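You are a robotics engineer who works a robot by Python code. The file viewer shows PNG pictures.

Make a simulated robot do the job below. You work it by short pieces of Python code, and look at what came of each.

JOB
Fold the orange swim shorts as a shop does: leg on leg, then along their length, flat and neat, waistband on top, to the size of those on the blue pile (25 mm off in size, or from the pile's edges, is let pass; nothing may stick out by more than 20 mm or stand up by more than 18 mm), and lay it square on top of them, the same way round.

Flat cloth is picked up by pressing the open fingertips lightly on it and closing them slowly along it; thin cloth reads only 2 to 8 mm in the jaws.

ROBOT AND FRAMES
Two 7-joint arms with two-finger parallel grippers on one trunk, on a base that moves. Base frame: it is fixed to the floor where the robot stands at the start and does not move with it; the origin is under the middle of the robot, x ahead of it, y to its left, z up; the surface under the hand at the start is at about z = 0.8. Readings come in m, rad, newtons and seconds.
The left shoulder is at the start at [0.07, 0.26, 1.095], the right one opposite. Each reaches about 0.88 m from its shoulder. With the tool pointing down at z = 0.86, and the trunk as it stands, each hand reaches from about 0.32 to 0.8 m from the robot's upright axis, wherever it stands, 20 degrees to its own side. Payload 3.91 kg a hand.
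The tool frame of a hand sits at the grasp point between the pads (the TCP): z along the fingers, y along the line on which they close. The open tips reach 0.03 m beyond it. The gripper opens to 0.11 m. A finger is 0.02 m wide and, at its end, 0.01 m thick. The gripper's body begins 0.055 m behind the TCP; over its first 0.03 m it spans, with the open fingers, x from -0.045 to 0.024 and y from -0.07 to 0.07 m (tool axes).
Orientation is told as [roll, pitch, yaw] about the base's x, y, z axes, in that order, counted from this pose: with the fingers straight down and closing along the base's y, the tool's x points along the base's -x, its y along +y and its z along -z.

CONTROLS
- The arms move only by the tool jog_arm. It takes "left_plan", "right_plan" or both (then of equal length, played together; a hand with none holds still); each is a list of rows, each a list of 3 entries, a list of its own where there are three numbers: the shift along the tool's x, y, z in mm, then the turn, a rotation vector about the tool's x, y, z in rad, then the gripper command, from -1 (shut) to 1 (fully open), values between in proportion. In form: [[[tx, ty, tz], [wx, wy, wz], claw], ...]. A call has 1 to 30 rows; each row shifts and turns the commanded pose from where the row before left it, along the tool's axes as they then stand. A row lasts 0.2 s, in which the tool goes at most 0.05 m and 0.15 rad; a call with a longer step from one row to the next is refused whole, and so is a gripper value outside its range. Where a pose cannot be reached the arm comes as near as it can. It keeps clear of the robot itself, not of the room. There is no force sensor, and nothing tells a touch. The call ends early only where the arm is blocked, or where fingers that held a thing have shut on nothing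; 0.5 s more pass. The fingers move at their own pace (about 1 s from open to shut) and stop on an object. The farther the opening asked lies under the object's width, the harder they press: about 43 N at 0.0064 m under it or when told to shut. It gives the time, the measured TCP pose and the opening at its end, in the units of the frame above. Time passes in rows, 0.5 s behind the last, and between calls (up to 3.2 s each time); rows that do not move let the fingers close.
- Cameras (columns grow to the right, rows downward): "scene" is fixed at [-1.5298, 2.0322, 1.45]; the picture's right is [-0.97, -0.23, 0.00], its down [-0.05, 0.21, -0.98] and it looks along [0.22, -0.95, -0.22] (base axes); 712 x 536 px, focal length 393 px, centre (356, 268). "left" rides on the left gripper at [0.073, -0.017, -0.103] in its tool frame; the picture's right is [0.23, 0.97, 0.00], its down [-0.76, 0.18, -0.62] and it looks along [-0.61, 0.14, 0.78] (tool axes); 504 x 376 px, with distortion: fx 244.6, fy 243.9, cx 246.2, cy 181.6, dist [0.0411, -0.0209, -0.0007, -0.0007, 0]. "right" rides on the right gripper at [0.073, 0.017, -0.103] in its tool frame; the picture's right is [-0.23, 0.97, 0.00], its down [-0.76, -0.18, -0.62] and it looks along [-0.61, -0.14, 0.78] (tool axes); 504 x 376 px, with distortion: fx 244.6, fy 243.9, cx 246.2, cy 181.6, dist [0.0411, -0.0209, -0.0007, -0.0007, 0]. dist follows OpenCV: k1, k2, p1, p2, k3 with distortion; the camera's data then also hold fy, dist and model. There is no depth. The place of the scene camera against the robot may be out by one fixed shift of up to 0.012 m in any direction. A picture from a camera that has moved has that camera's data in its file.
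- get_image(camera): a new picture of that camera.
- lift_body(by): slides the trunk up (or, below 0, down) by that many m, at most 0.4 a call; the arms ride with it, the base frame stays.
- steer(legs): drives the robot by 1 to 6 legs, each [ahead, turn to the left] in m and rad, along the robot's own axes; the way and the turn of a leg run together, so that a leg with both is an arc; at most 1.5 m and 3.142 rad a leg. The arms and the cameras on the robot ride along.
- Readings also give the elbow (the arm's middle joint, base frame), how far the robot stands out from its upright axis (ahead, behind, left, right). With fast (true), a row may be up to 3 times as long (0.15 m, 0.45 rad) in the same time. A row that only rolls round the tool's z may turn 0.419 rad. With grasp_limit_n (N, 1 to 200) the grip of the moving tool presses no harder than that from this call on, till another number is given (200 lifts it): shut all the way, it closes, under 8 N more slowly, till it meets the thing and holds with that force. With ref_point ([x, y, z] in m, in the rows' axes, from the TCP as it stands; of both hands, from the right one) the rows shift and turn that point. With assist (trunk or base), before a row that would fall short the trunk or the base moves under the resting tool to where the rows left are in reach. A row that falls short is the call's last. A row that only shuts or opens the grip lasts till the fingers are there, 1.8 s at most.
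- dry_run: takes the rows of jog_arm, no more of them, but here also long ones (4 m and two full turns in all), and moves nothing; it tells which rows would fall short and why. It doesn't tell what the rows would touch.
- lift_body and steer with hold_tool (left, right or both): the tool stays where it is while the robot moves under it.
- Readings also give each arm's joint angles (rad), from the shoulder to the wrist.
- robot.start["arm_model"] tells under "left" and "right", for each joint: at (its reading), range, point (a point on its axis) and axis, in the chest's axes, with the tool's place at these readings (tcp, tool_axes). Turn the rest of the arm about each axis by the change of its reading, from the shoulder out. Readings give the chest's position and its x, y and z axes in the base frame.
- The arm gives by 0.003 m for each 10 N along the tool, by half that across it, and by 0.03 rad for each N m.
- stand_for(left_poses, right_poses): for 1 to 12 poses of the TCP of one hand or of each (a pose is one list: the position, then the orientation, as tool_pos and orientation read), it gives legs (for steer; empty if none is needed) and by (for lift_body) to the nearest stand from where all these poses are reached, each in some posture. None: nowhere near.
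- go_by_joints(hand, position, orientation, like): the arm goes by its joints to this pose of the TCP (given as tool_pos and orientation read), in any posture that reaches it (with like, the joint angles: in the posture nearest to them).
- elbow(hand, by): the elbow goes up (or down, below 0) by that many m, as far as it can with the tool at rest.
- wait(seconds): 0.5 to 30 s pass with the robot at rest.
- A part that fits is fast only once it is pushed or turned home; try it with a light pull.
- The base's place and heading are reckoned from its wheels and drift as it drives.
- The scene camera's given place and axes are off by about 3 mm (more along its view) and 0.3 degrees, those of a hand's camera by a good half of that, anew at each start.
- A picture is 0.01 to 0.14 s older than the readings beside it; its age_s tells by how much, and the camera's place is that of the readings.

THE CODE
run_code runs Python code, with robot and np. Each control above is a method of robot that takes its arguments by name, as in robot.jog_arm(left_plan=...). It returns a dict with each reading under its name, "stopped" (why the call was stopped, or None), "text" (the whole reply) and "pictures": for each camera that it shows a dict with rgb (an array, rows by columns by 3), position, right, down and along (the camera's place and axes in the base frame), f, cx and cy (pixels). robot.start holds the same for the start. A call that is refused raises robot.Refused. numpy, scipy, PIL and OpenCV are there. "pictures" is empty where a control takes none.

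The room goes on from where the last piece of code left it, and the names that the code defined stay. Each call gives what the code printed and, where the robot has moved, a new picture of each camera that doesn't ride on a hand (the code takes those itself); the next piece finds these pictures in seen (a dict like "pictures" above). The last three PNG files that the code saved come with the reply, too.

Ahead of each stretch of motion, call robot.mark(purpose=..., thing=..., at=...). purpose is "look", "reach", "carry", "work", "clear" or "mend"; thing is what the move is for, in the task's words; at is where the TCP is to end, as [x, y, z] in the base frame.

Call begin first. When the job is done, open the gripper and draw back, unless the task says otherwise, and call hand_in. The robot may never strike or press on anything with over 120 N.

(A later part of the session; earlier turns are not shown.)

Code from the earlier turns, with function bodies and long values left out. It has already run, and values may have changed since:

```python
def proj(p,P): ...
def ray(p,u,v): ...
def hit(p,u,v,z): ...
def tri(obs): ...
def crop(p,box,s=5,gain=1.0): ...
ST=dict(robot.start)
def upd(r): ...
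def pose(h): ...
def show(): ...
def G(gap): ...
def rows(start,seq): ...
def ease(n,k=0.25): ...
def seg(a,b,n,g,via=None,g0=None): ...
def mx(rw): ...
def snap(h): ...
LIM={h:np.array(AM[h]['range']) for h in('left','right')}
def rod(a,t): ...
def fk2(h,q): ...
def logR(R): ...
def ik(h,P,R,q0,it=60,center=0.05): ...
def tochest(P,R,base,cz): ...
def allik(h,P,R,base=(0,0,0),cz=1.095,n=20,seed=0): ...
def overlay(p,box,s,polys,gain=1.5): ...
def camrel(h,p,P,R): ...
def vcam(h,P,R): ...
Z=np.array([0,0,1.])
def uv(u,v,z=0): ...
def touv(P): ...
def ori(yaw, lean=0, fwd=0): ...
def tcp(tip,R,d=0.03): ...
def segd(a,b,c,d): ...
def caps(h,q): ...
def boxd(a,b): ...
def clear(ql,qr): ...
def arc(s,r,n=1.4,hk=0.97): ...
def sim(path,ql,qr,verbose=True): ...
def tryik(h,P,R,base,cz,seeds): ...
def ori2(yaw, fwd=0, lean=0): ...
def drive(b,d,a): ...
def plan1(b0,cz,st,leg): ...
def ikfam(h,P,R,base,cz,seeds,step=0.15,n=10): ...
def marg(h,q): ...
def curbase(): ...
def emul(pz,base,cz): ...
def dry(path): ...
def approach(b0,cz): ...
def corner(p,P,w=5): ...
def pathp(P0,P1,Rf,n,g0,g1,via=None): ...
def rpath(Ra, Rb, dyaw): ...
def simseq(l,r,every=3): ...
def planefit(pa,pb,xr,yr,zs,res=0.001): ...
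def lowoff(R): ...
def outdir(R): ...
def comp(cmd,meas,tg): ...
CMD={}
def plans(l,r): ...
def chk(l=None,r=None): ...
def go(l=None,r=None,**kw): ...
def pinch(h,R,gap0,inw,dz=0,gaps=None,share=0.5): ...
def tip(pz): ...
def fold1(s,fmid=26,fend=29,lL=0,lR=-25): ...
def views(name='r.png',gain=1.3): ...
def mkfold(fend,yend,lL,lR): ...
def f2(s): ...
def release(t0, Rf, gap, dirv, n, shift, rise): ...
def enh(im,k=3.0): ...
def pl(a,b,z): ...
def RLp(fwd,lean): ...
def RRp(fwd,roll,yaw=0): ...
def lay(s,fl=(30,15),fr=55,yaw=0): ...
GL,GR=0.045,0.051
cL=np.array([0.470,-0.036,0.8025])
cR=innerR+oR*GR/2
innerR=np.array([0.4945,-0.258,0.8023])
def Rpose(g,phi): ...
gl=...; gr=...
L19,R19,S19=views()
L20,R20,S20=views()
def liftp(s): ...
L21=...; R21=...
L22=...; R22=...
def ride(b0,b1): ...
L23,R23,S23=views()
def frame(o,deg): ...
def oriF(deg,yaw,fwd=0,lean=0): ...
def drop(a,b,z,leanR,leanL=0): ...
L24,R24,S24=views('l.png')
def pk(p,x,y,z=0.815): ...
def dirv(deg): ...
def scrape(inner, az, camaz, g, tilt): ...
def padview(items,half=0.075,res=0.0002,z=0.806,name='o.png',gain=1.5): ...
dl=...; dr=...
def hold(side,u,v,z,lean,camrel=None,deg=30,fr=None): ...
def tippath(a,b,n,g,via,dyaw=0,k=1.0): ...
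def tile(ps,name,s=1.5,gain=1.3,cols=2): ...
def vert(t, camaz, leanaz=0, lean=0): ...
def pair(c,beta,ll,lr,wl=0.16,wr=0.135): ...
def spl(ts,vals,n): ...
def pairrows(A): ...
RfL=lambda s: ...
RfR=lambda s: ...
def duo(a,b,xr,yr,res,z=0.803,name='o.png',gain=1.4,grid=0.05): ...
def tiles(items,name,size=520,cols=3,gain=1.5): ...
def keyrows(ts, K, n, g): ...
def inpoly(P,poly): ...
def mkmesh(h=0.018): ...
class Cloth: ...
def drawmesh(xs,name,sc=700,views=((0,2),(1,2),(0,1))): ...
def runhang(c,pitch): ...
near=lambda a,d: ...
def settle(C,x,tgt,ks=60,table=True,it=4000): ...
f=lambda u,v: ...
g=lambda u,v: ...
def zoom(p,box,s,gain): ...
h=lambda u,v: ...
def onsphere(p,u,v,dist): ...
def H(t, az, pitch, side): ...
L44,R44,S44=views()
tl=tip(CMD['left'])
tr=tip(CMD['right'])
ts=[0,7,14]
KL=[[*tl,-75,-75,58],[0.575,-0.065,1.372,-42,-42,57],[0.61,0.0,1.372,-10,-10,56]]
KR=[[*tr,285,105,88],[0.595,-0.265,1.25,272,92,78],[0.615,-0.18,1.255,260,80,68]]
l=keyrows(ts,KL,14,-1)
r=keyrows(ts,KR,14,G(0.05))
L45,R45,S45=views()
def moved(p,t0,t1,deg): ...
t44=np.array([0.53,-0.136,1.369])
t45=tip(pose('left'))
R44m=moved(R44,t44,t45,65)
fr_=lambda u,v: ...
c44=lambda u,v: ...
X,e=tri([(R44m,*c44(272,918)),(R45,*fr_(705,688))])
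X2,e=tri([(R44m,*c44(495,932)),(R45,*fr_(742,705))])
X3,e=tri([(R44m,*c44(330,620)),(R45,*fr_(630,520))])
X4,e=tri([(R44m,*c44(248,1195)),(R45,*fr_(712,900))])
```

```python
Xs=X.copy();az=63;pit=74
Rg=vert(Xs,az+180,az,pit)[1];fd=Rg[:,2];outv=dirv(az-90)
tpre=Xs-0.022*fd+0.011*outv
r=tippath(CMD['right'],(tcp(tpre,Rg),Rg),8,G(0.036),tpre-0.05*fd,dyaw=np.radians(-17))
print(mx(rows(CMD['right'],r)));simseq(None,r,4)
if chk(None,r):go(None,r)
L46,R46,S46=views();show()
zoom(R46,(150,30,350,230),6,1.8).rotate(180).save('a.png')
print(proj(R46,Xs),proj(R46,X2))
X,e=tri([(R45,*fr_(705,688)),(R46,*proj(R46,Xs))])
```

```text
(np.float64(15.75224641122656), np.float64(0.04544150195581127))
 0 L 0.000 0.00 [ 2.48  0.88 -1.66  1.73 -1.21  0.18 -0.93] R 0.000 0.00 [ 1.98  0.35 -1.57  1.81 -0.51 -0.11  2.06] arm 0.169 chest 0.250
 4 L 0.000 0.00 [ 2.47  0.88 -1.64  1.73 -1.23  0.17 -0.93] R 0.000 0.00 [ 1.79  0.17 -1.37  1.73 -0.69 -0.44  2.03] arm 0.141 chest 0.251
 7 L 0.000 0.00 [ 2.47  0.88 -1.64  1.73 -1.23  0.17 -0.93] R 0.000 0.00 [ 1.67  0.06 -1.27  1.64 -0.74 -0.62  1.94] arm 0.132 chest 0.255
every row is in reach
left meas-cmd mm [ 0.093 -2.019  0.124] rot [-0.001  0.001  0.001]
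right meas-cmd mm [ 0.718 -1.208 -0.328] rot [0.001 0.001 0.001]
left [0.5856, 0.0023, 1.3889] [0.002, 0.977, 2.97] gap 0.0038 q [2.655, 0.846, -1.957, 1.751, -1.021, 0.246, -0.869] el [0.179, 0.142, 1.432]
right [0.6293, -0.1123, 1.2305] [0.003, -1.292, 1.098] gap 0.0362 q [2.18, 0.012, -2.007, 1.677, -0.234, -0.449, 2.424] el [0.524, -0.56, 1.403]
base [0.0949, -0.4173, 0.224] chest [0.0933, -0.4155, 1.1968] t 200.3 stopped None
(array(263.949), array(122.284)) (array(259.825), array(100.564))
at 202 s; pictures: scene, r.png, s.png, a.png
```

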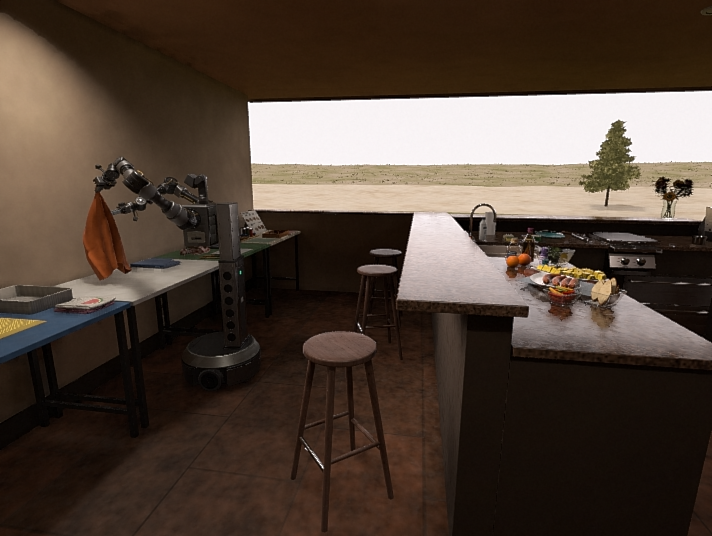

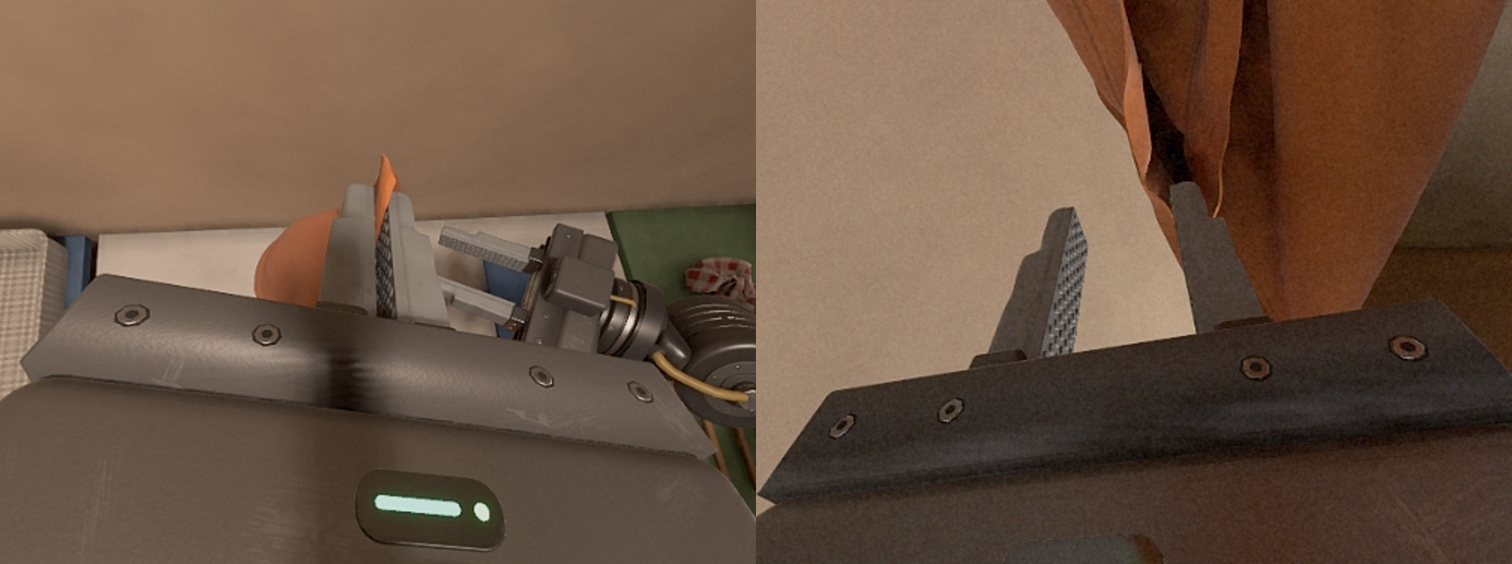

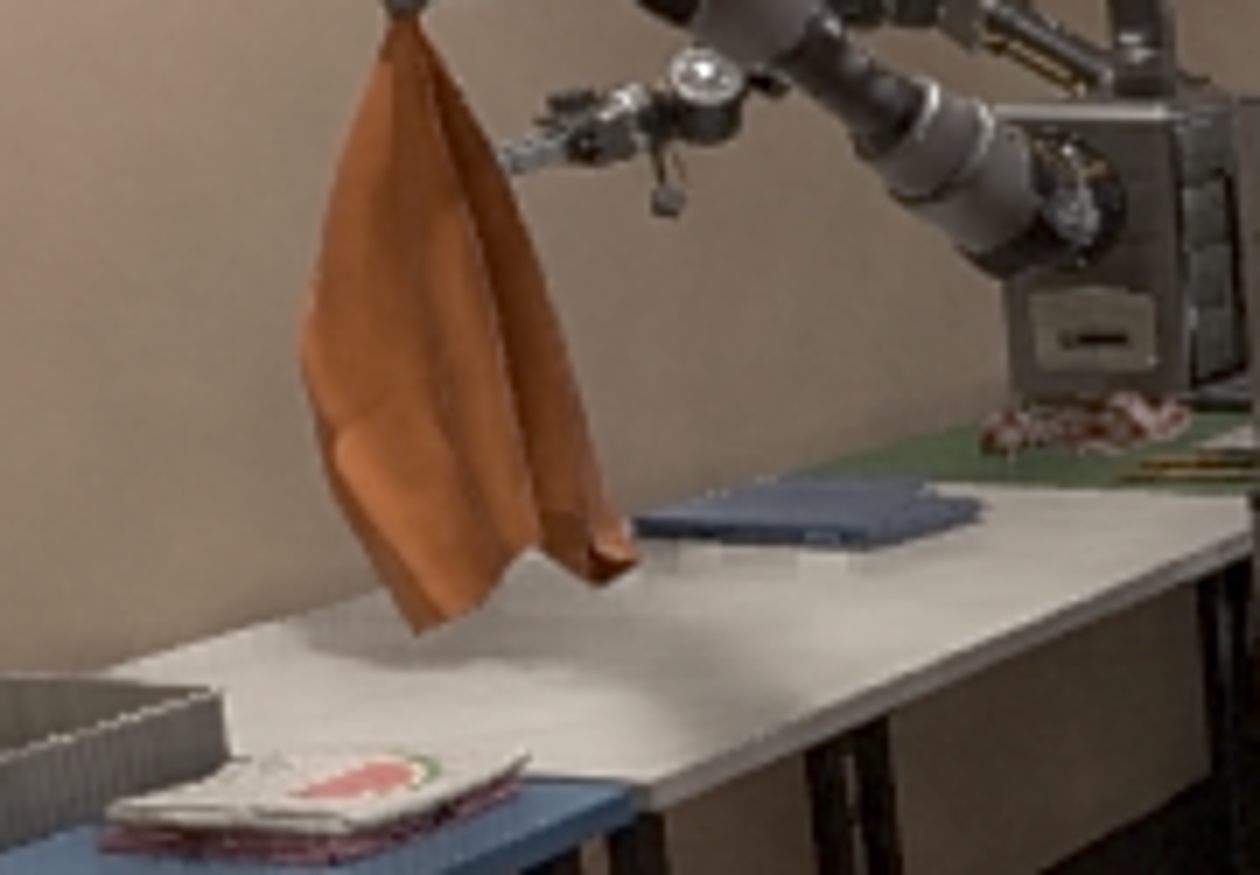

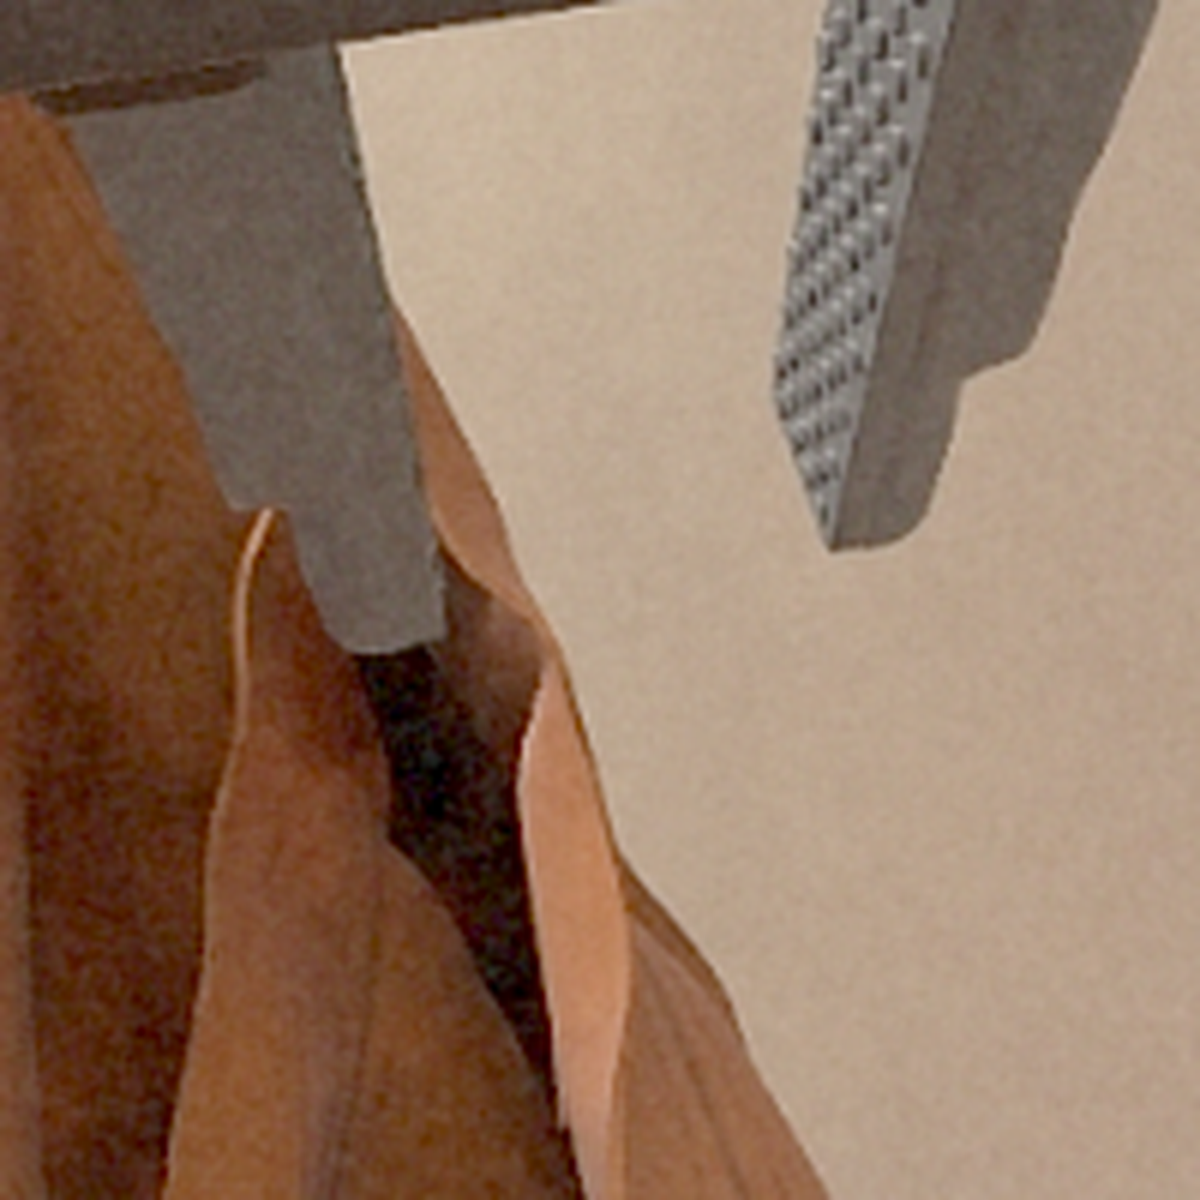

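```python
X,e=tri([(R45,*fr_(705,688)),(R46,258.3,123.3)]);print(X,e,Xs)
Xs2=hit_=R46['position']+ray(R46,258.3,123.3)*np.linalg.norm(Xs-R46['position']);print(Xs2)
tin=Xs2+0.03*fd+0.009*outv
r=seg(CMD['right'],(tcp(tin,Rg),Rg),6,G(0.036))
tcl=Xs2+0.03*fd+0.002*outv
r+=[(tcp(tin+(tcl-tin)*s,Rg),Rg,g_) for s,g_ in((0.35,G(0.024)),(0.7,G(0.013)),(1,-1),(1,-1))]
if chk(None,r):go(None,r)
L47,R47,S47=views();show()
zoom(R47,(150,30,350,230),6,1.8).rotate(180).save('a.png')
```

```text
[ 0.639 -0.073  1.215] [np.float64(0.0007237992173581402), np.float64(0.0007237992173579179)] [ 0.641 -0.062  1.216]
[ 0.645 -0.063  1.216]
every row is in reach
left meas-cmd mm [ 0.093 -1.719  0.024] rot [-0.002  0.001  0.   ]
right meas-cmd mm [ 0.947 -0.172 -0.432] rot [-0.     0.002 -0.002]
left [0.5856, 0.0026, 1.3888] [0.003, 0.977, 2.97] gap 0.0038 q [2.655, 0.846, -1.957, 1.751, -1.021, 0.246, -0.869] el [0.179, 0.142, 1.432]
right [0.6476, -0.0645, 1.2159] [0.007, -1.29, 1.091] gap 0.0019 q [2.11, -0.106, -2.018, 1.468, -0.218, -0.38, 2.395] el [0.523, -0.515, 1.377]
base [0.0949, -0.4173, 0.224] chest [0.0933, -0.4152, 1.1966] t 204.0 stopped None
at 206 s; pictures: scene, r.png, s.png, a.png
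```

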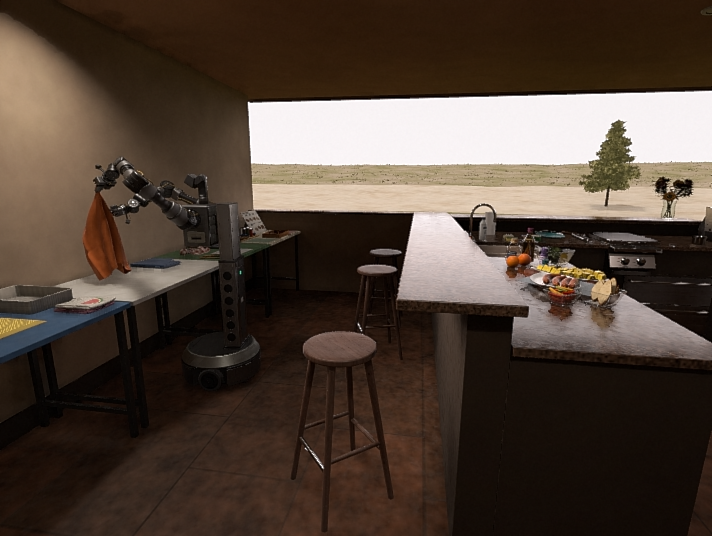

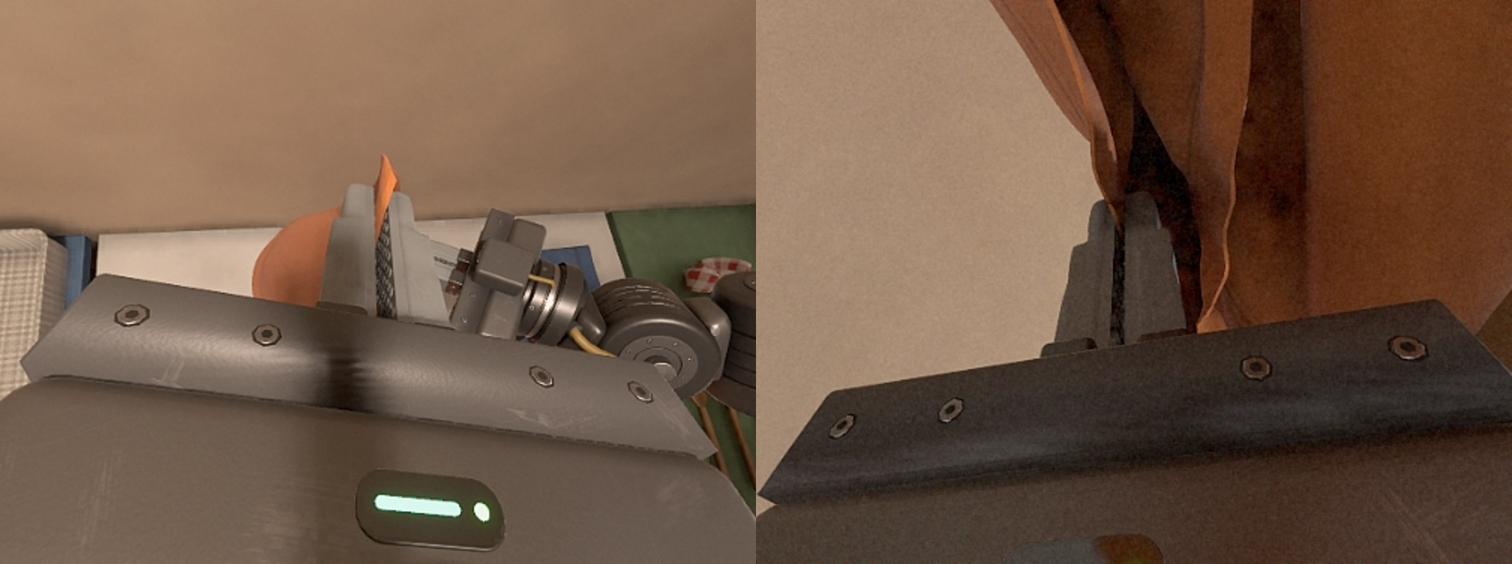

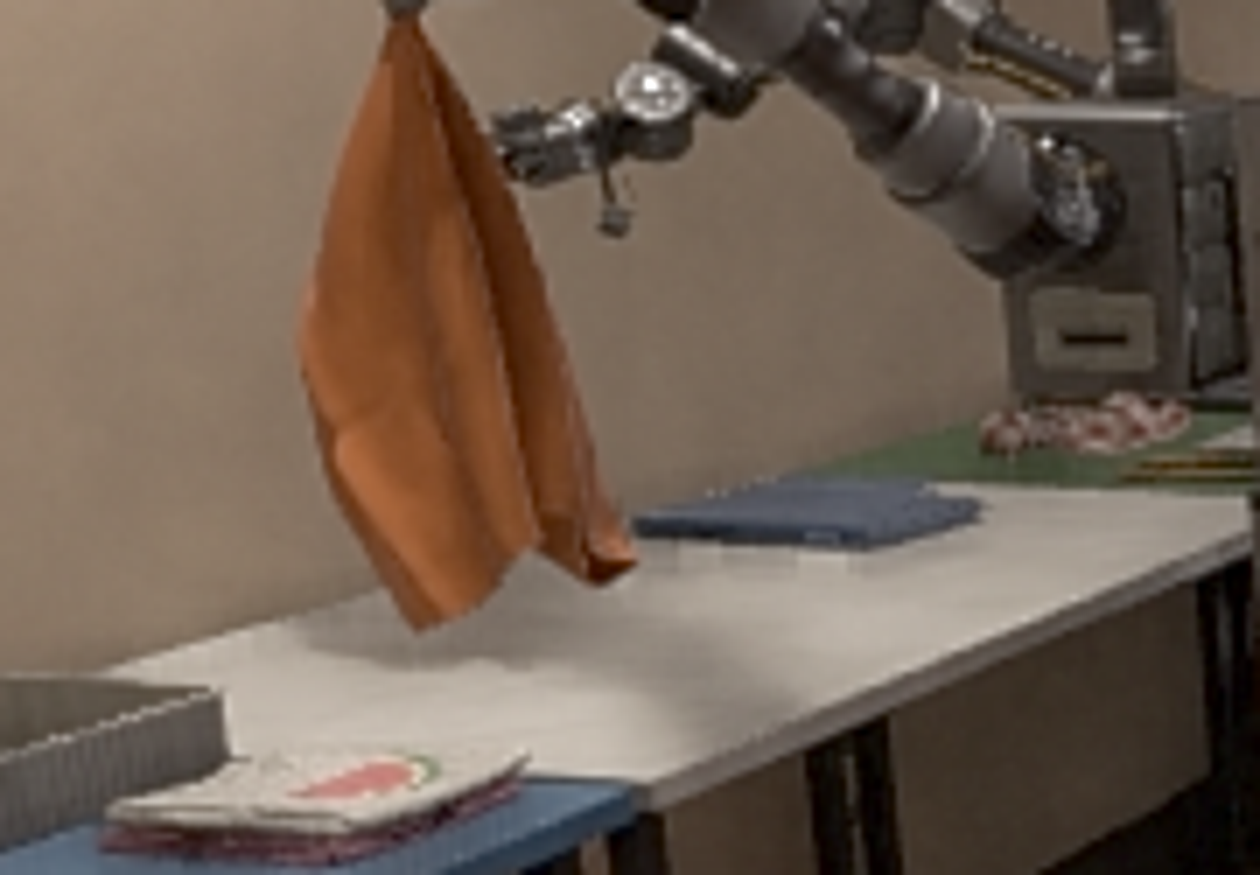

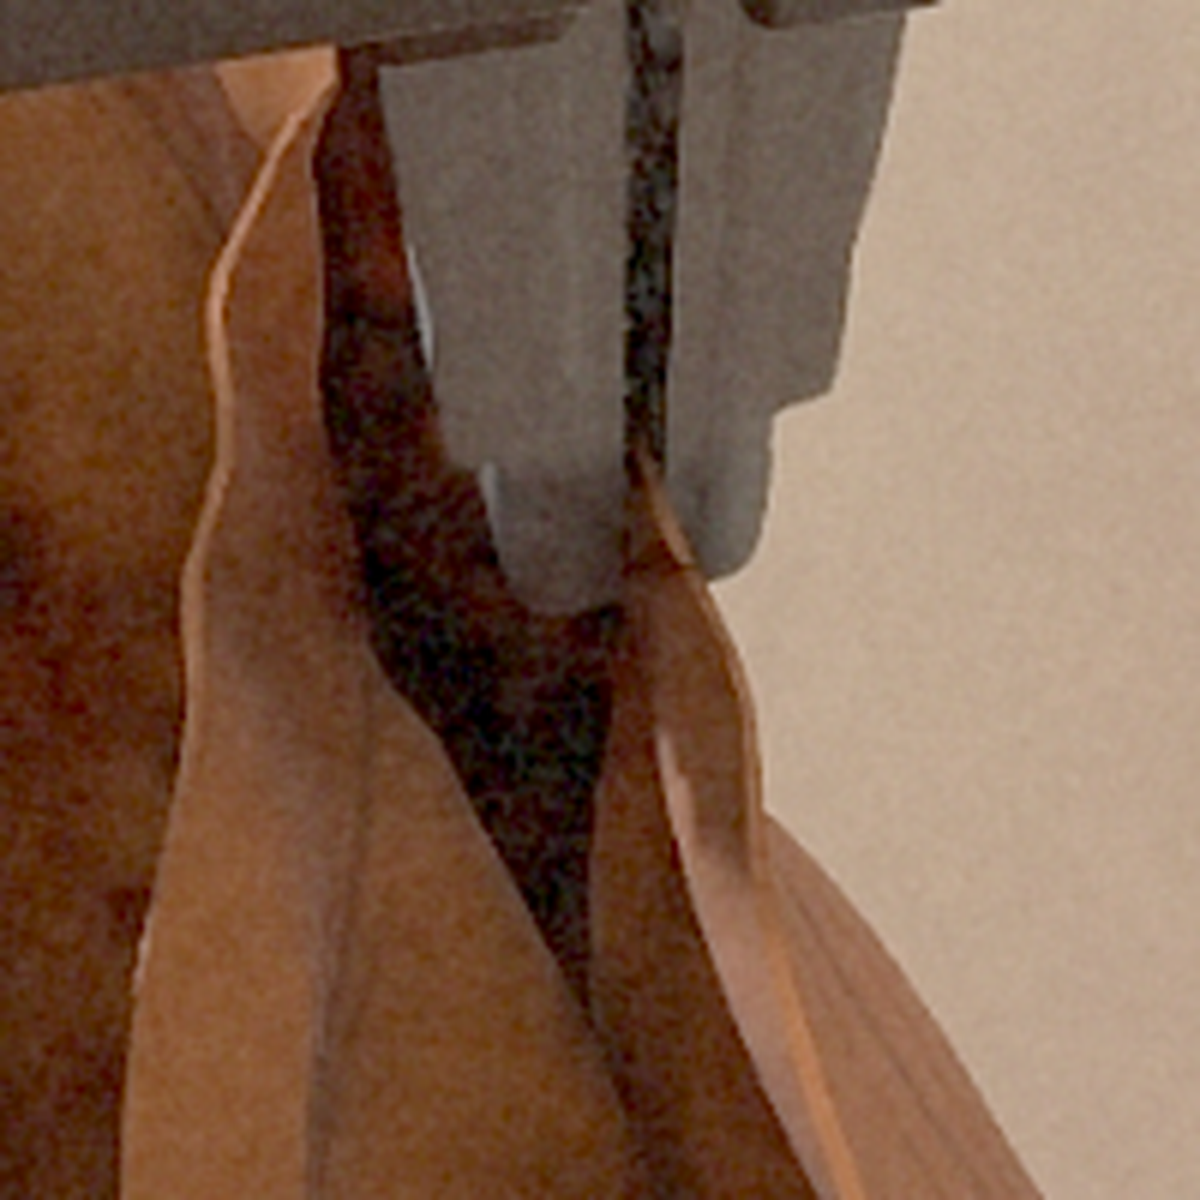

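```python
show()
L48,R48,S48=views()
```

```text
left [0.5856, 0.0026, 1.3888] [0.003, 0.977, 2.97] gap 0.0038 q [2.655, 0.846, -1.957, 1.751, -1.021, 0.246, -0.869] el [0.179, 0.142, 1.432]
right [0.6476, -0.0645, 1.2159] [0.007, -1.29, 1.091] gap 0.0019 q [2.11, -0.106, -2.018, 1.468, -0.218, -0.38, 2.395] el [0.523, -0.515, 1.377]
base [0.0949, -0.4173, 0.224] chest [0.0933, -0.4152, 1.1966] t 204.0 stopped None
at 206 s; pictures: r.png, s.png
```

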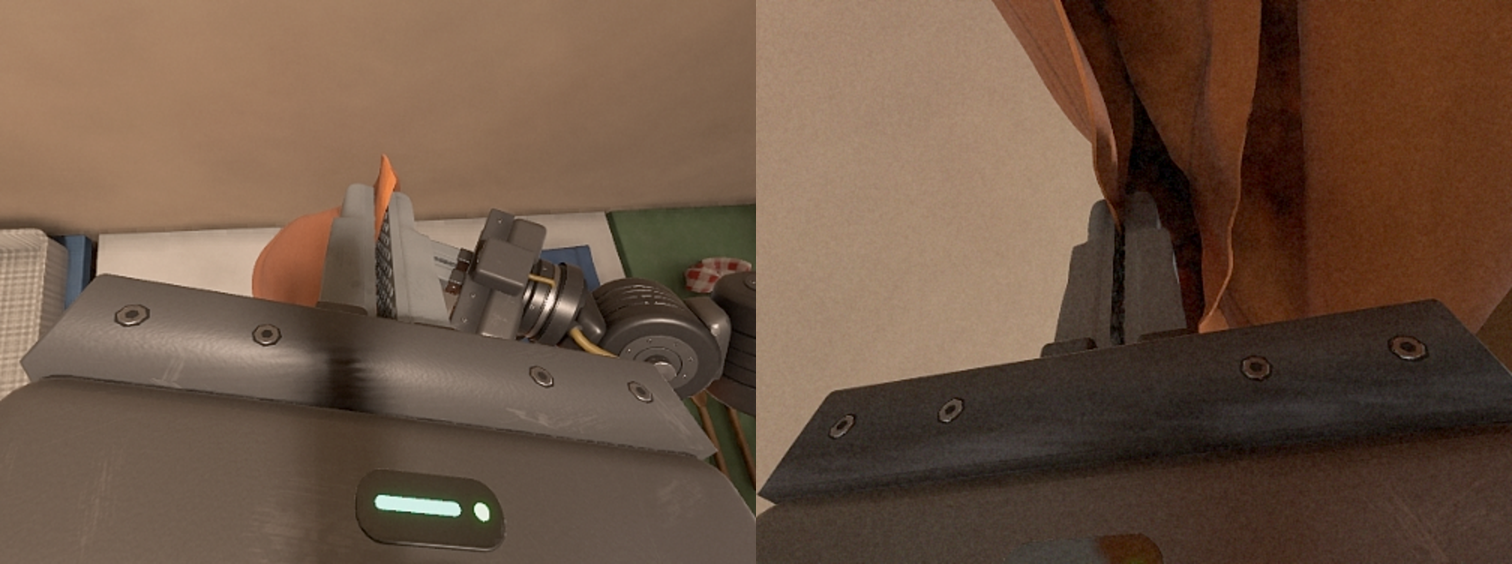

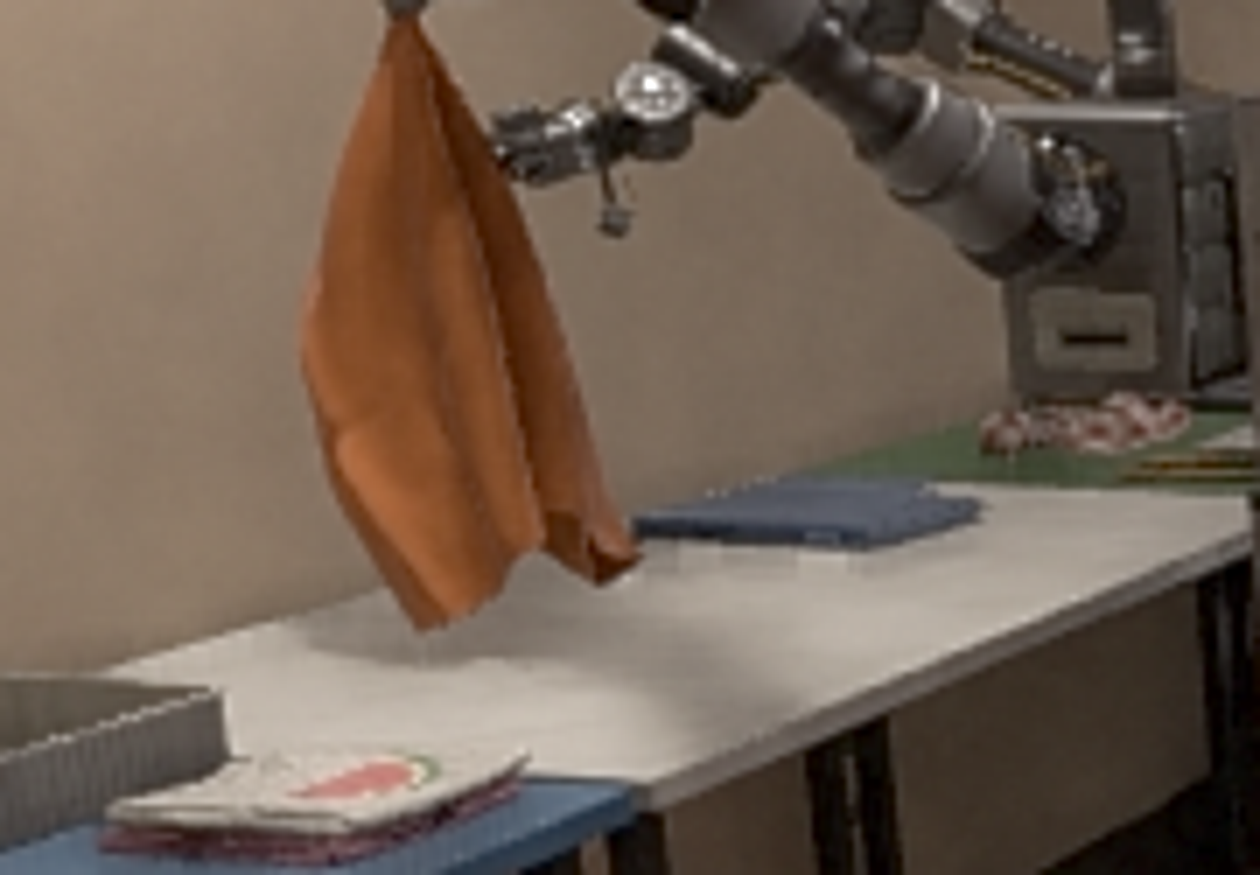

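```python
show()
print({h:LIM[h].round(2).tolist() for h in LIM})
def Pt(W,b,d,w,z=0.803): 
    return np.array([W[0],W[1],0])-d*dirv(b)+w*dirv(b-90)+Z*z
rng=np.random.default_rng(0)
def best(h,pz,base,cz,n=8,q0=None):
    P,R=tochest(*pz,(base[0],base[1],np.radians(base[2])),cz);out=[]
    seeds=[ST[h+'_joint angles'],robot.start[h+'_joint angles']]+([q0] if q0 is not None else [])
    for s in list(seeds):
        for v in(-2,0,2):
            t=np.array(s,float);t[6]=v;seeds.append(t)
    for s in seeds[:n+3]:
        q,e,r,pts=ik(h,P,R,s,50);lo,hi=LIM[h].T
        out.append((e+0.3*r-0.001*min(0.3,np.minimum(q-lo,hi-q).min()),e,r,q))
    out.sort(key=lambda a:a[0]);_,e,r,q=out[0];lo,hi=LIM[h].T
    return '%.3f/%.2f m%.2f %s'%(e,r,np.minimum(q-lo,hi-q).min(),q.round(2).tolist())
W_=(0.575,0.235);B_=78
def lay(d,z,ll,lr,lcam=-90):
    return vert(Pt(W_,B_,d,-0.175,z),B_+lcam,B_,ll),vert(Pt(W_,B_,d,0.19,z),B_+180,B_,lr)
for base in[(0.095,-0.417,15),(0.095,-0.417,35),(-0.05,-0.15,-10),(-0.05,-0.15,10),(0.0,-0.2,0),(0.0,-0.2,20)]:
    l,r=lay(0.55,1.27,0,0);print('touch',base,'\n L',best('left',l,base,1.35),'\n L+',best('left',lay(0.55,1.27,0,0,90)[0],base,1.35),'\n R',best('right',r,base,1.35))
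for base in[(0.095,-0.417,65),(-0.05,-0.15,50),(0.0,-0.2,50),(0.07,-0.13,20),(0.07,-0.13,40)]:
    l,r=lay(0.02,0.81,10,20);print('end',base,'\n L',best('left',l,base,1.12),'\n L+',best('left',lay(0.02,0.81,10,0,90)[0],base,1.12),'\n R',best('right',r,base,1.12))
```

```text
left [0.5856, 0.0026, 1.3888] [0.003, 0.977, 2.97] gap 0.0038 q [2.655, 0.846, -1.957, 1.751, -1.021, 0.246, -0.869] el [0.179, 0.142, 1.432]
right [0.6476, -0.0645, 1.2159] [0.007, -1.29, 1.091] gap 0.0019 q [2.11, -0.106, -2.018, 1.468, -0.218, -0.38, 2.395] el [0.523, -0.515, 1.377]
base [0.0949, -0.4173, 0.224] chest [0.0933, -0.4152, 1.1966] t 204.0 stopped None
{'left': [[-1.15, 2.97], [-0.4, 2.57], [-2.57, 2.57], [0.03, 2.51], [-1.47, 1.47], [-2.01, 2.01], [-3.0, 3.0]], 'right': [[-1.15, 2.97], [-0.4, 2.57], [-2.57, 2.57], [0.03, 2.51], [-1.47, 1.47], [-2.01, 2.01], [-3.0, 3.0]]}
touch (0.095, -0.417, 15) 
 L 0.014/0.03 m0.02 [2.95, 0.13, -2.08, 2.49, -0.29, 0.67, 0.4] 
 L+ 0.014/0.03 m0.02 [2.95, 0.13, -2.08, 2.49, -0.29, 0.67, -2.74] 
 R 0.000/0.00 m0.26 [2.27, 0.04, -2.1, 1.41, -1.21, 0.77, 1.79]
touch (0.095, -0.417, 35) 
 L 0.000/0.00 m0.18 [2.4, 0.04, -1.45, 2.33, -1.0, 0.65, 0.15] 
 L+ 0.001/0.00 m0.02 [2.23, 0.0, -1.26, 2.33, -1.25, 0.66, -2.98] 
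 R 0.000/0.00 m0.17 [2.38, 0.53, -2.12, 1.85, -1.3, 0.63, 2.04]
touch (-0.05, -0.15, -10) 
 L 0.000/0.00 m0.30 [2.37, -0.1, -1.71, 1.87, -1.07, 0.69, 0.49] 
 L+ 0.000/0.00 m0.30 [2.44, -0.11, -1.79, 1.88, -0.95, 0.71, -2.62] 
 R 0.053/0.12 m0.02 [2.02, -0.29, -2.55, 0.48, -1.28, 1.23, 0.84]
touch (-0.05, -0.15, 10) 
 L 0.009/0.01 m0.02 [2.54, -0.38, -1.78, 1.62, -0.82, 0.84, 0.29] 
 L+ 0.009/0.01 m0.02 [2.54, -0.38, -1.78, 1.62, -0.82, 0.84, -2.85] 
 R 0.000/0.00 m0.02 [2.17, 0.19, -2.54, 0.9, -1.32, 0.96, 0.91]
touch (0.0, -0.2, 0) 
 L 0.000/0.00 m0.27 [2.41, -0.13, -1.59, 2.0, -1.02, 0.67, 0.55] 
 L+ 0.000/0.00 m0.27 [2.45, -0.13, -1.63, 2.01, -0.95, 0.69, -2.58] 
 R 0.000/0.00 m0.11 [2.18, -0.06, -2.46, 0.92, -1.22, 1.02, 1.1]
touch (0.0, -0.2, 20) 
 L 0.000/0.00 m0.02 [2.53, -0.38, -1.59, 1.75, -0.9, 0.76, 0.27] 
 L+ 0.000/0.00 m0.02 [2.63, -0.38, -1.69, 1.77, -0.7, 0.8, -2.8] 
 R 0.000/0.00 m0.10 [2.34, 0.55, -2.31, 1.48, -1.37, 0.66, 1.31]
end (0.095, -0.417, 65) 
 L 0.000/0.00 m0.05 [1.24, -0.35, -0.23, 0.4, -0.05, -1.51, 2.26] 
 L+ 0.019/0.05 m0.02 [1.62, -0.38, -2.55, 0.39, -0.95, 0.73, 1.32] 
 R 0.012/0.03 m0.02 [1.58, 0.19, -2.55, 0.35, -0.58, 0.78, 2.13]
end (-0.05, -0.15, 50) 
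 L 0.007/0.01 m0.02 [0.89, -0.38, -0.76, 1.11, 0.52, -1.99, 2.36] 
 L+ 0.007/0.02 m0.02 [1.6, -0.38, -1.75, 0.71, -1.45, -0.02, 1.59] 
 R 0.000/0.00 m0.26 [1.59, 0.35, -2.31, 0.38, -0.81, 0.75, 1.52]
end (0.0, -0.2, 50) 
 L 0.000/0.00 m0.18 [1.73, -0.22, -2.04, 1.06, -1.24, 0.21, -1.35] 
 L+ 0.000/0.00 m0.19 [1.72, -0.22, -2.0, 1.05, -1.27, 0.18, 1.78] 
 R 0.000/0.00 m0.40 [1.59, 0.29, -2.09, 0.44, -0.96, 0.54, 1.47]
end (0.07, -0.13, 20) 
 L 0.000/0.00 m0.23 [1.89, 0.47, -2.13, 2.21, -1.23, -0.08, -0.46] 
 L+ 0.000/0.00 m0.22 [1.88, 0.47, -2.11, 2.21, -1.25, -0.08, 2.68] 
 R 0.016/0.04 m0.02 [1.53, -0.37, -2.55, 0.21, -0.58, 0.93, 1.86]
end (0.07, -0.13, 40) 
 L 0.000/0.00 m0.28 [1.85, 0.06, -2.05, 1.82, -1.19, 0.04, -0.76] 
 L+ 0.000/0.00 m0.25 [1.83, 0.07, -2.02, 1.82, -1.22, 0.03, 2.37] 
 R 0.000/0.00 m0.43 [1.61, 0.38, -1.81, 1.03, -1.04, 0.14, 1.62]
at 206 s; pictures: none, as the robot has not moved
```

```python
tL0,tR0=tip(CMD['left']),tip(CMD['right']);rel0=tL0-tR0;print(tL0,tR0,rel0,np.linalg.norm(rel0))
e0=np.degrees(np.arctan2(rel0[2],np.hypot(*rel0[:2])));a0=np.degrees(np.arctan2(rel0[1],rel0[0]));print(e0,a0)
def handover(n=16,tL1=np.array([0.535,-0.015,1.36]),e1=-45,a1=138,lean1=28):
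    l=[];r=[]
    for s in ease(n):
        e=np.radians(e0+(e1-e0)*s);a=a0+(a1-a0)*s;rad=np.linalg.norm(rel0)+(0.168-np.linalg.norm(rel0))*min(1,2*s)
        tl=tL0+(tL1-tL0)*s;tr=tl-rad*(np.cos(e)*dirv(a)+np.sin(e)*Z)
        l.append((*vert(tl,-10-17*s,-10-17*s,56+10*s),-1));r.append((*vert(tr,243,63,74+(lean1-74)*s),-1))
    return l,r
l,r=handover()
tl=tip(l[-1][:2]);tr=tip(r[-1][:2]);print(tl,tr)
l+=[(*l[-1][:2],G(0.05))];r+=[r[-1]]
view=vert(tr+0.21*dirv(152)-0.31*Z,-27,-27,78)
l2=tippath(l[-1][:2],view,11,G(0.11),tl+0.13*dirv(152)+0.0*Z)
l+=l2;r+=[r[-1]]*len(l2)
print(mx(rows(CMD['left'],l)),mx(rows(CMD['right'],r)),len(l));chk(l,r);simseq(l,r,3)
print(best('left',vert(tr+0.05*dirv(152)-0.36*Z,-27,-27,78),(0.095,-0.417,12.8),1.197))
```

```text
[0.61  0.    1.372] [ 0.66  -0.039  1.208] [-0.05   0.039  0.164] 0.1756206630883159
68.98319056303491 142.16636543080884
[ 0.535 -0.015  1.36 ] [ 0.623 -0.094  1.479]
(np.float64(34.262623483907355), np.float64(0.026180248279953345)) (np.float64(27.792934875611824), np.float64(0.06105)) 28
right hand would fall short: row 11, 12, 13, 14, 15, 16 (row 11: the arm would meet the robot's body; short by 0.027 m and 0.07 rad; no clear posture reaches the last pose from here; it does with the base 0.2 m ahead and 0.0 to the left and the trunk moved by 0.15; with assist the robot looks for a place from which the rows are in reach)
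 0 L 0.000 0.00 [ 2.48  0.88 -1.66  1.73 -1.21  0.18 -0.94] R 0.000 0.00 [ 1.79 -0.03 -1.5   1.44 -0.55 -0.48  1.98] arm 0.118 chest 0.244
 3 L 0.000 0.00 [ 2.44  0.94 -1.58  1.79 -1.21  0.19 -0.97] R 0.000 0.00 [ 1.82 -0.01 -1.31  1.31 -0.86 -0.32  1.94] arm 0.106 chest 0.241
 6 L 0.000 0.00 [ 2.4   1.01 -1.51  1.85 -1.19  0.2  -1.  ] R 0.000 0.00 [ 2.06 -0.07 -1.36  1.   -1.06  0.04  1.94] arm 0.107 chest 0.216
 9 L 0.000 0.00 [ 2.36  1.08 -1.43  1.91 -1.16  0.23 -1.03] R 0.000 0.00 [ 2.4  -0.32 -2.07  0.53 -0.81  0.93  2.18] arm 0.128 chest 0.179
12 L 0.000 0.00 [ 2.3   1.14 -1.36  1.96 -1.13  0.27 -1.06] R 0.032 0.13 [ 2.48 -0.38 -2.55  0.39  0.18  1.4   2.98] arm 0.122 chest 0.174
15 L 0.000 0.00 [ 2.26  1.18 -1.31  1.98 -1.11  0.29 -1.07] R 0.063 0.23 [ 2.56 -0.38 -2.55  0.43  0.24  1.47  2.98] arm 0.127 chest 0.174
18 L 0.000 0.00 [ 2.24  1.26 -1.24  2.04 -1.13  0.32 -1.08] R 0.063 0.23 [ 2.56 -0.38 -2.55  0.43  0.24  1.47  2.98] arm 0.151 chest 0.174
21 L 0.000 0.00 [ 2.07  1.48 -1.09  2.21 -1.03  0.35 -1.08] R 0.063 0.23 [ 2.56 -0.38 -2.55  0.43  0.24  1.47  2.98] arm 0.209 chest 0.174
24 L 0.000 0.00 [ 1.8   1.74 -1.15  2.39 -0.68  0.25 -1.18] R 0.063 0.23 [ 2.56 -0.38 -2.55  0.43  0.24  1.47  2.98] arm 0.252 chest 0.174
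27 L 0.000 0.00 [ 1.57  1.84 -1.4   2.49 -0.31  0.08 -1.45] R 0.063 0.23 [ 2.56 -0.38 -2.55  0.43  0.24  1.47  2.98] arm 0.252 chest 0.174
0.000/0.00 m0.18 [1.56, 1.3, -1.64, 2.33, -0.15, -0.34, -1.55]
at 206 s; pictures: scene
```

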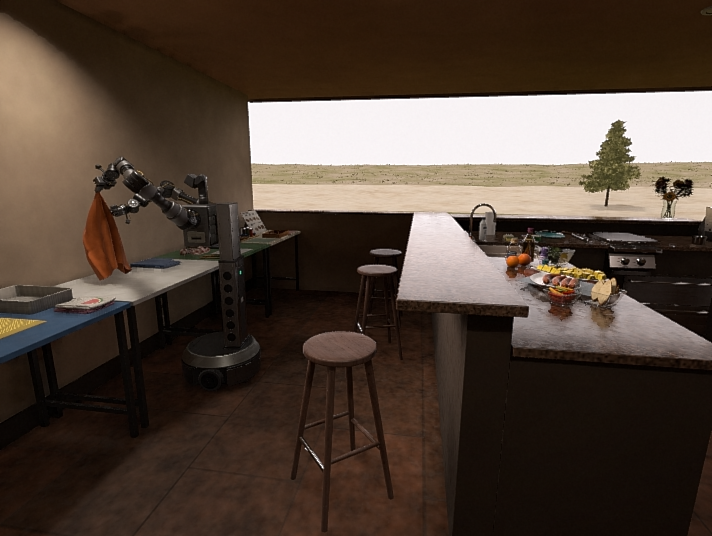

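```python
print([hit(seen['scene'],u,v,0).round(2) for u,v in((378,355),(385,335),(343,505),(222,380))])
for tL1,lean1 in((np.array([0.54,-0.17,1.36]),40),(np.array([0.53,-0.20,1.36]),32)):
    l,r=handover(16,tL1,-45,138,lean1)
    tl=tip(l[-1][:2]);tr=tip(r[-1][:2]);print(tl,tr)
    l+=[(*l[-1][:2],G(0.05))];r+=[r[-1]]
    view=vert(tr+0.21*dirv(152)-0.31*Z,-27,-27,78)
    l2=tippath(l[-1][:2],view,11,G(0.11),tl+0.13*dirv(152)+0.0*Z)
    l+=l2;r+=[r[-1]]*len(l2)
    print(mx(rows(CMD['left'],l)),mx(rows(CMD['right'],r)),len(l));chk(l,r);simseq(l,r,5)
    print(best('left',vert(tr+0.05*dirv(152)-0.36*Z,-27,-27,78),(0.095,-0.417,12.8),1.197))
```

```text
[array([-1.  , -1.03,  0.  ]), array([-0.99, -1.48,  0.  ]), array([-1.12,  0.57,  0.  ]), array([ 0.05, -0.34,  0.  ])]
[ 0.54 -0.17  1.36] [ 0.628 -0.249  1.479]
(np.float64(34.262623483907355), np.float64(0.026180248279953345)) (np.float64(32.32875879151565), np.float64(0.04513)) 28
left hand would fall short: row 23, 24, 25, 26, 27, 28 (row 23: joint 1, 4 at its end (1 is at the shoulder); short by 0.025 m and 0.017 rad; the last pose is in reach with the trunk moved by -0.25 m; with assist the robot looks for a place from which the rows are in reach)
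 0 L 0.000 0.00 [ 2.48  0.88 -1.66  1.74 -1.21  0.18 -0.93] R 0.000 0.00 [ 1.79 -0.02 -1.5   1.45 -0.55 -0.48  1.99] arm 0.119 chest 0.245
 5 L 0.000 0.00 [ 2.43  0.9  -1.53  1.92 -1.18  0.14 -0.82] R 0.000 0.00 [ 1.93  0.15 -1.31  1.42 -0.95 -0.17  2.03] arm 0.109 chest 0.251
10 L 0.000 0.00 [ 2.38  0.9  -1.41  2.1  -1.13  0.09 -0.69] R 0.000 0.00 [ 2.35  0.13 -1.53  1.08 -1.15  0.43  2.01] arm 0.129 chest 0.229
15 L 0.000 0.00 [ 2.35  0.87 -1.34  2.21 -1.09  0.04 -0.6 ] R 0.000 0.00 [ 2.67 -0.1  -2.05  0.74 -1.06  1.11  2.02] arm 0.128 chest 0.206
20 L 0.000 0.00 [ 2.34  1.08 -1.22  2.45 -1.09  0.06 -0.51] R 0.000 0.00 [ 2.67 -0.1  -2.05  0.75 -1.05  1.11  2.02] arm 0.195 chest 0.167
25 L 0.069 0.14 [ 2.95  1.25 -2.55  2.49 -0.35 -0.05 -0.99] R 0.000 0.00 [ 2.67 -0.1  -2.05  0.75 -1.05  1.11  2.03] arm 0.252 chest 0.185
27 L 0.081 0.17 [ 2.6   1.31 -2.55  2.49 -0.12 -0.17 -1.32] R 0.000 0.00 [ 2.67 -0.1  -2.05  0.75 -1.05  1.11  2.03] arm 0.252 chest 0.201
0.000/0.00 m0.03 [1.59, 0.85, -1.65, 2.48, -0.25, -0.92, -1.36]
[ 0.53 -0.2   1.36] [ 0.618 -0.279  1.479]
(np.float64(34.262623483907355), np.float64(0.026180248279953345)) (np.float64(33.98240584478974), np.float64(0.05574)) 28
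left hand would fall short: row 22, 23, 24, 25, 26, 27, 28 (row 22: joint 4 at its end (1 is at the shoulder); short by 0.019 m and 0.017 rad; the last pose is in reach with the trunk moved by -0.25 m; with assist the robot looks for a place from which the rows are in reach)
 0 L 0.000 0.00 [ 2.48  0.88 -1.66  1.74 -1.21  0.18 -0.93] R 0.000 0.00 [ 1.79 -0.02 -1.5   1.45 -0.55 -0.48  1.99] arm 0.118 chest 0.245
 5 L 0.000 0.00 [ 2.44  0.89 -1.53  1.94 -1.19  0.13 -0.78] R 0.000 0.00 [ 1.97  0.16 -1.33  1.42 -0.99 -0.12  2.05] arm 0.106 chest 0.250
10 L 0.000 0.00 [ 2.41  0.86 -1.41  2.14 -1.13  0.07 -0.61] R 0.000 0.00 [ 2.44  0.1  -1.66  1.02 -1.17  0.61  1.98] arm 0.129 chest 0.225
15 L 0.000 0.00 [ 2.39  0.81 -1.34  2.25 -1.1   0.01 -0.48] R 0.000 0.00 [ 2.73 -0.14 -2.33  0.74 -0.87  1.4   2.11] arm 0.128 chest 0.197
20 L 0.000 0.00 [ 2.86  1.   -1.89  2.49 -0.74 -0.02 -0.41] R 0.000 0.00 [ 2.74 -0.14 -2.33  0.74 -0.87  1.4   2.12] arm 0.195 chest 0.149
25 L 0.085 0.18 [ 2.95  1.1  -2.55  2.49 -0.27 -0.07 -0.9 ] R 0.000 0.00 [ 2.74 -0.14 -2.33  0.74 -0.87  1.4   2.12] arm 0.252 chest 0.174
27 L 0.100 0.20 [ 2.57  1.18 -2.55  2.49 -0.04 -0.21 -1.27] R 0.000 0.00 [ 2.74 -0.14 -2.33  0.74 -0.87  1.4   2.12] arm 0.252 chest 0.197
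0.006/0.01 m0.02 [1.76, 0.72, -1.93, 2.49, -0.0, -1.03, -1.4]
at 206 s; pictures: scene
```

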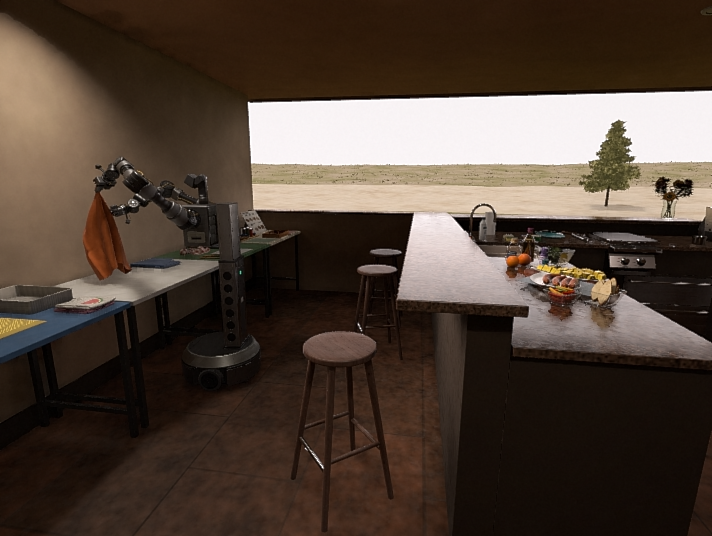

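```python
for cz in(1.30,1.38):
  for tr in(np.array([0.64,-0.12,1.48]),np.array([0.66,-0.18,1.48])):
    print(cz,tr)
    b=(0.095,-0.417,12.8)
    print('  R',best('right',vert(tr,243,63,30),b,cz))
    for az in(152,138):
        print('  view',az,best('left',vert(tr+0.2*dirv(az)-0.31*Z,az-180,az-180,72),b,cz))
        print('  grip',az,best('left',vert(tr+0.05*dirv(az)-0.36*Z,az-180,az-180,72),b,cz))
```

```text
1.3 [ 0.64 -0.12  1.48]
  R 0.004/0.01 m0.02 [2.5, -0.38, -2.54, 0.59, 0.04, 1.3, 2.98]
  view 152 0.000/0.00 m0.02 [1.47, 1.68, -1.69, 2.49, -0.16, -0.13, -1.7]
  grip 152 0.000/0.00 m0.26 [0.97, 1.15, -1.16, 2.25, -0.26, -0.41, -1.75]
  view 138 0.000/0.00 m0.36 [1.52, 1.6, -1.67, 2.16, -0.25, 0.36, -1.78]
  grip 138 0.000/0.00 m0.46 [1.41, 1.18, -1.71, 2.06, -0.1, 0.03, -1.77]
1.3 [ 0.66 -0.18  1.48]
  R 0.000/0.00 m0.09 [2.51, -0.32, -2.31, 0.61, -0.77, 1.26, 2.23]
  view 152 0.020/0.04 m0.02 [1.92, 1.46, -2.21, 2.49, -0.05, -0.29, -1.69]
  grip 152 0.000/0.00 m0.26 [0.84, 0.91, -0.93, 2.26, -0.47, -0.59, -1.73]
  view 138 0.000/0.00 m0.25 [1.42, 1.49, -1.56, 2.27, -0.23, 0.14, -1.73]
  grip 138 0.000/0.00 m0.43 [1.34, 1.04, -1.6, 2.09, -0.15, -0.14, -1.75]
1.38 [ 0.64 -0.12  1.48]
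  R 0.000/0.00 m0.03 [2.4, -0.37, -2.06, 0.68, -0.97, 0.95, 2.16]
  view 152 0.000/0.00 m0.11 [1.07, 1.59, -1.7, 2.4, 0.17, -0.13, -2.0]
  grip 152 0.000/0.00 m0.38 [1.11, 1.11, -1.69, 2.13, 0.17, -0.35, -1.95]
  view 138 0.000/0.00 m0.43 [1.26, 1.54, -1.7, 2.08, -0.04, 0.35, -1.94]
  grip 138 0.000/0.00 m0.56 [1.11, 1.12, -1.57, 1.95, -0.03, 0.06, -1.95]
1.38 [ 0.66 -0.18  1.48]
  R 0.000/0.00 m0.23 [2.38, -0.17, -1.89, 0.89, -1.11, 0.76, 2.04]
  view 152 0.000/0.00 m0.03 [1.03, 1.41, -1.66, 2.48, 0.2, -0.38, -2.04]
  grip 152 0.000/0.00 m0.37 [1.01, 0.95, -1.54, 2.14, 0.11, -0.51, -1.98]
  view 138 0.000/0.00 m0.33 [1.22, 1.43, -1.67, 2.19, -0.03, 0.13, -1.93]
  grip 138 0.000/0.00 m0.53 [1.14, 0.99, -1.62, 1.98, -0.01, -0.1, -1.93]
at 206 s; pictures: none, as the robot has not moved
```

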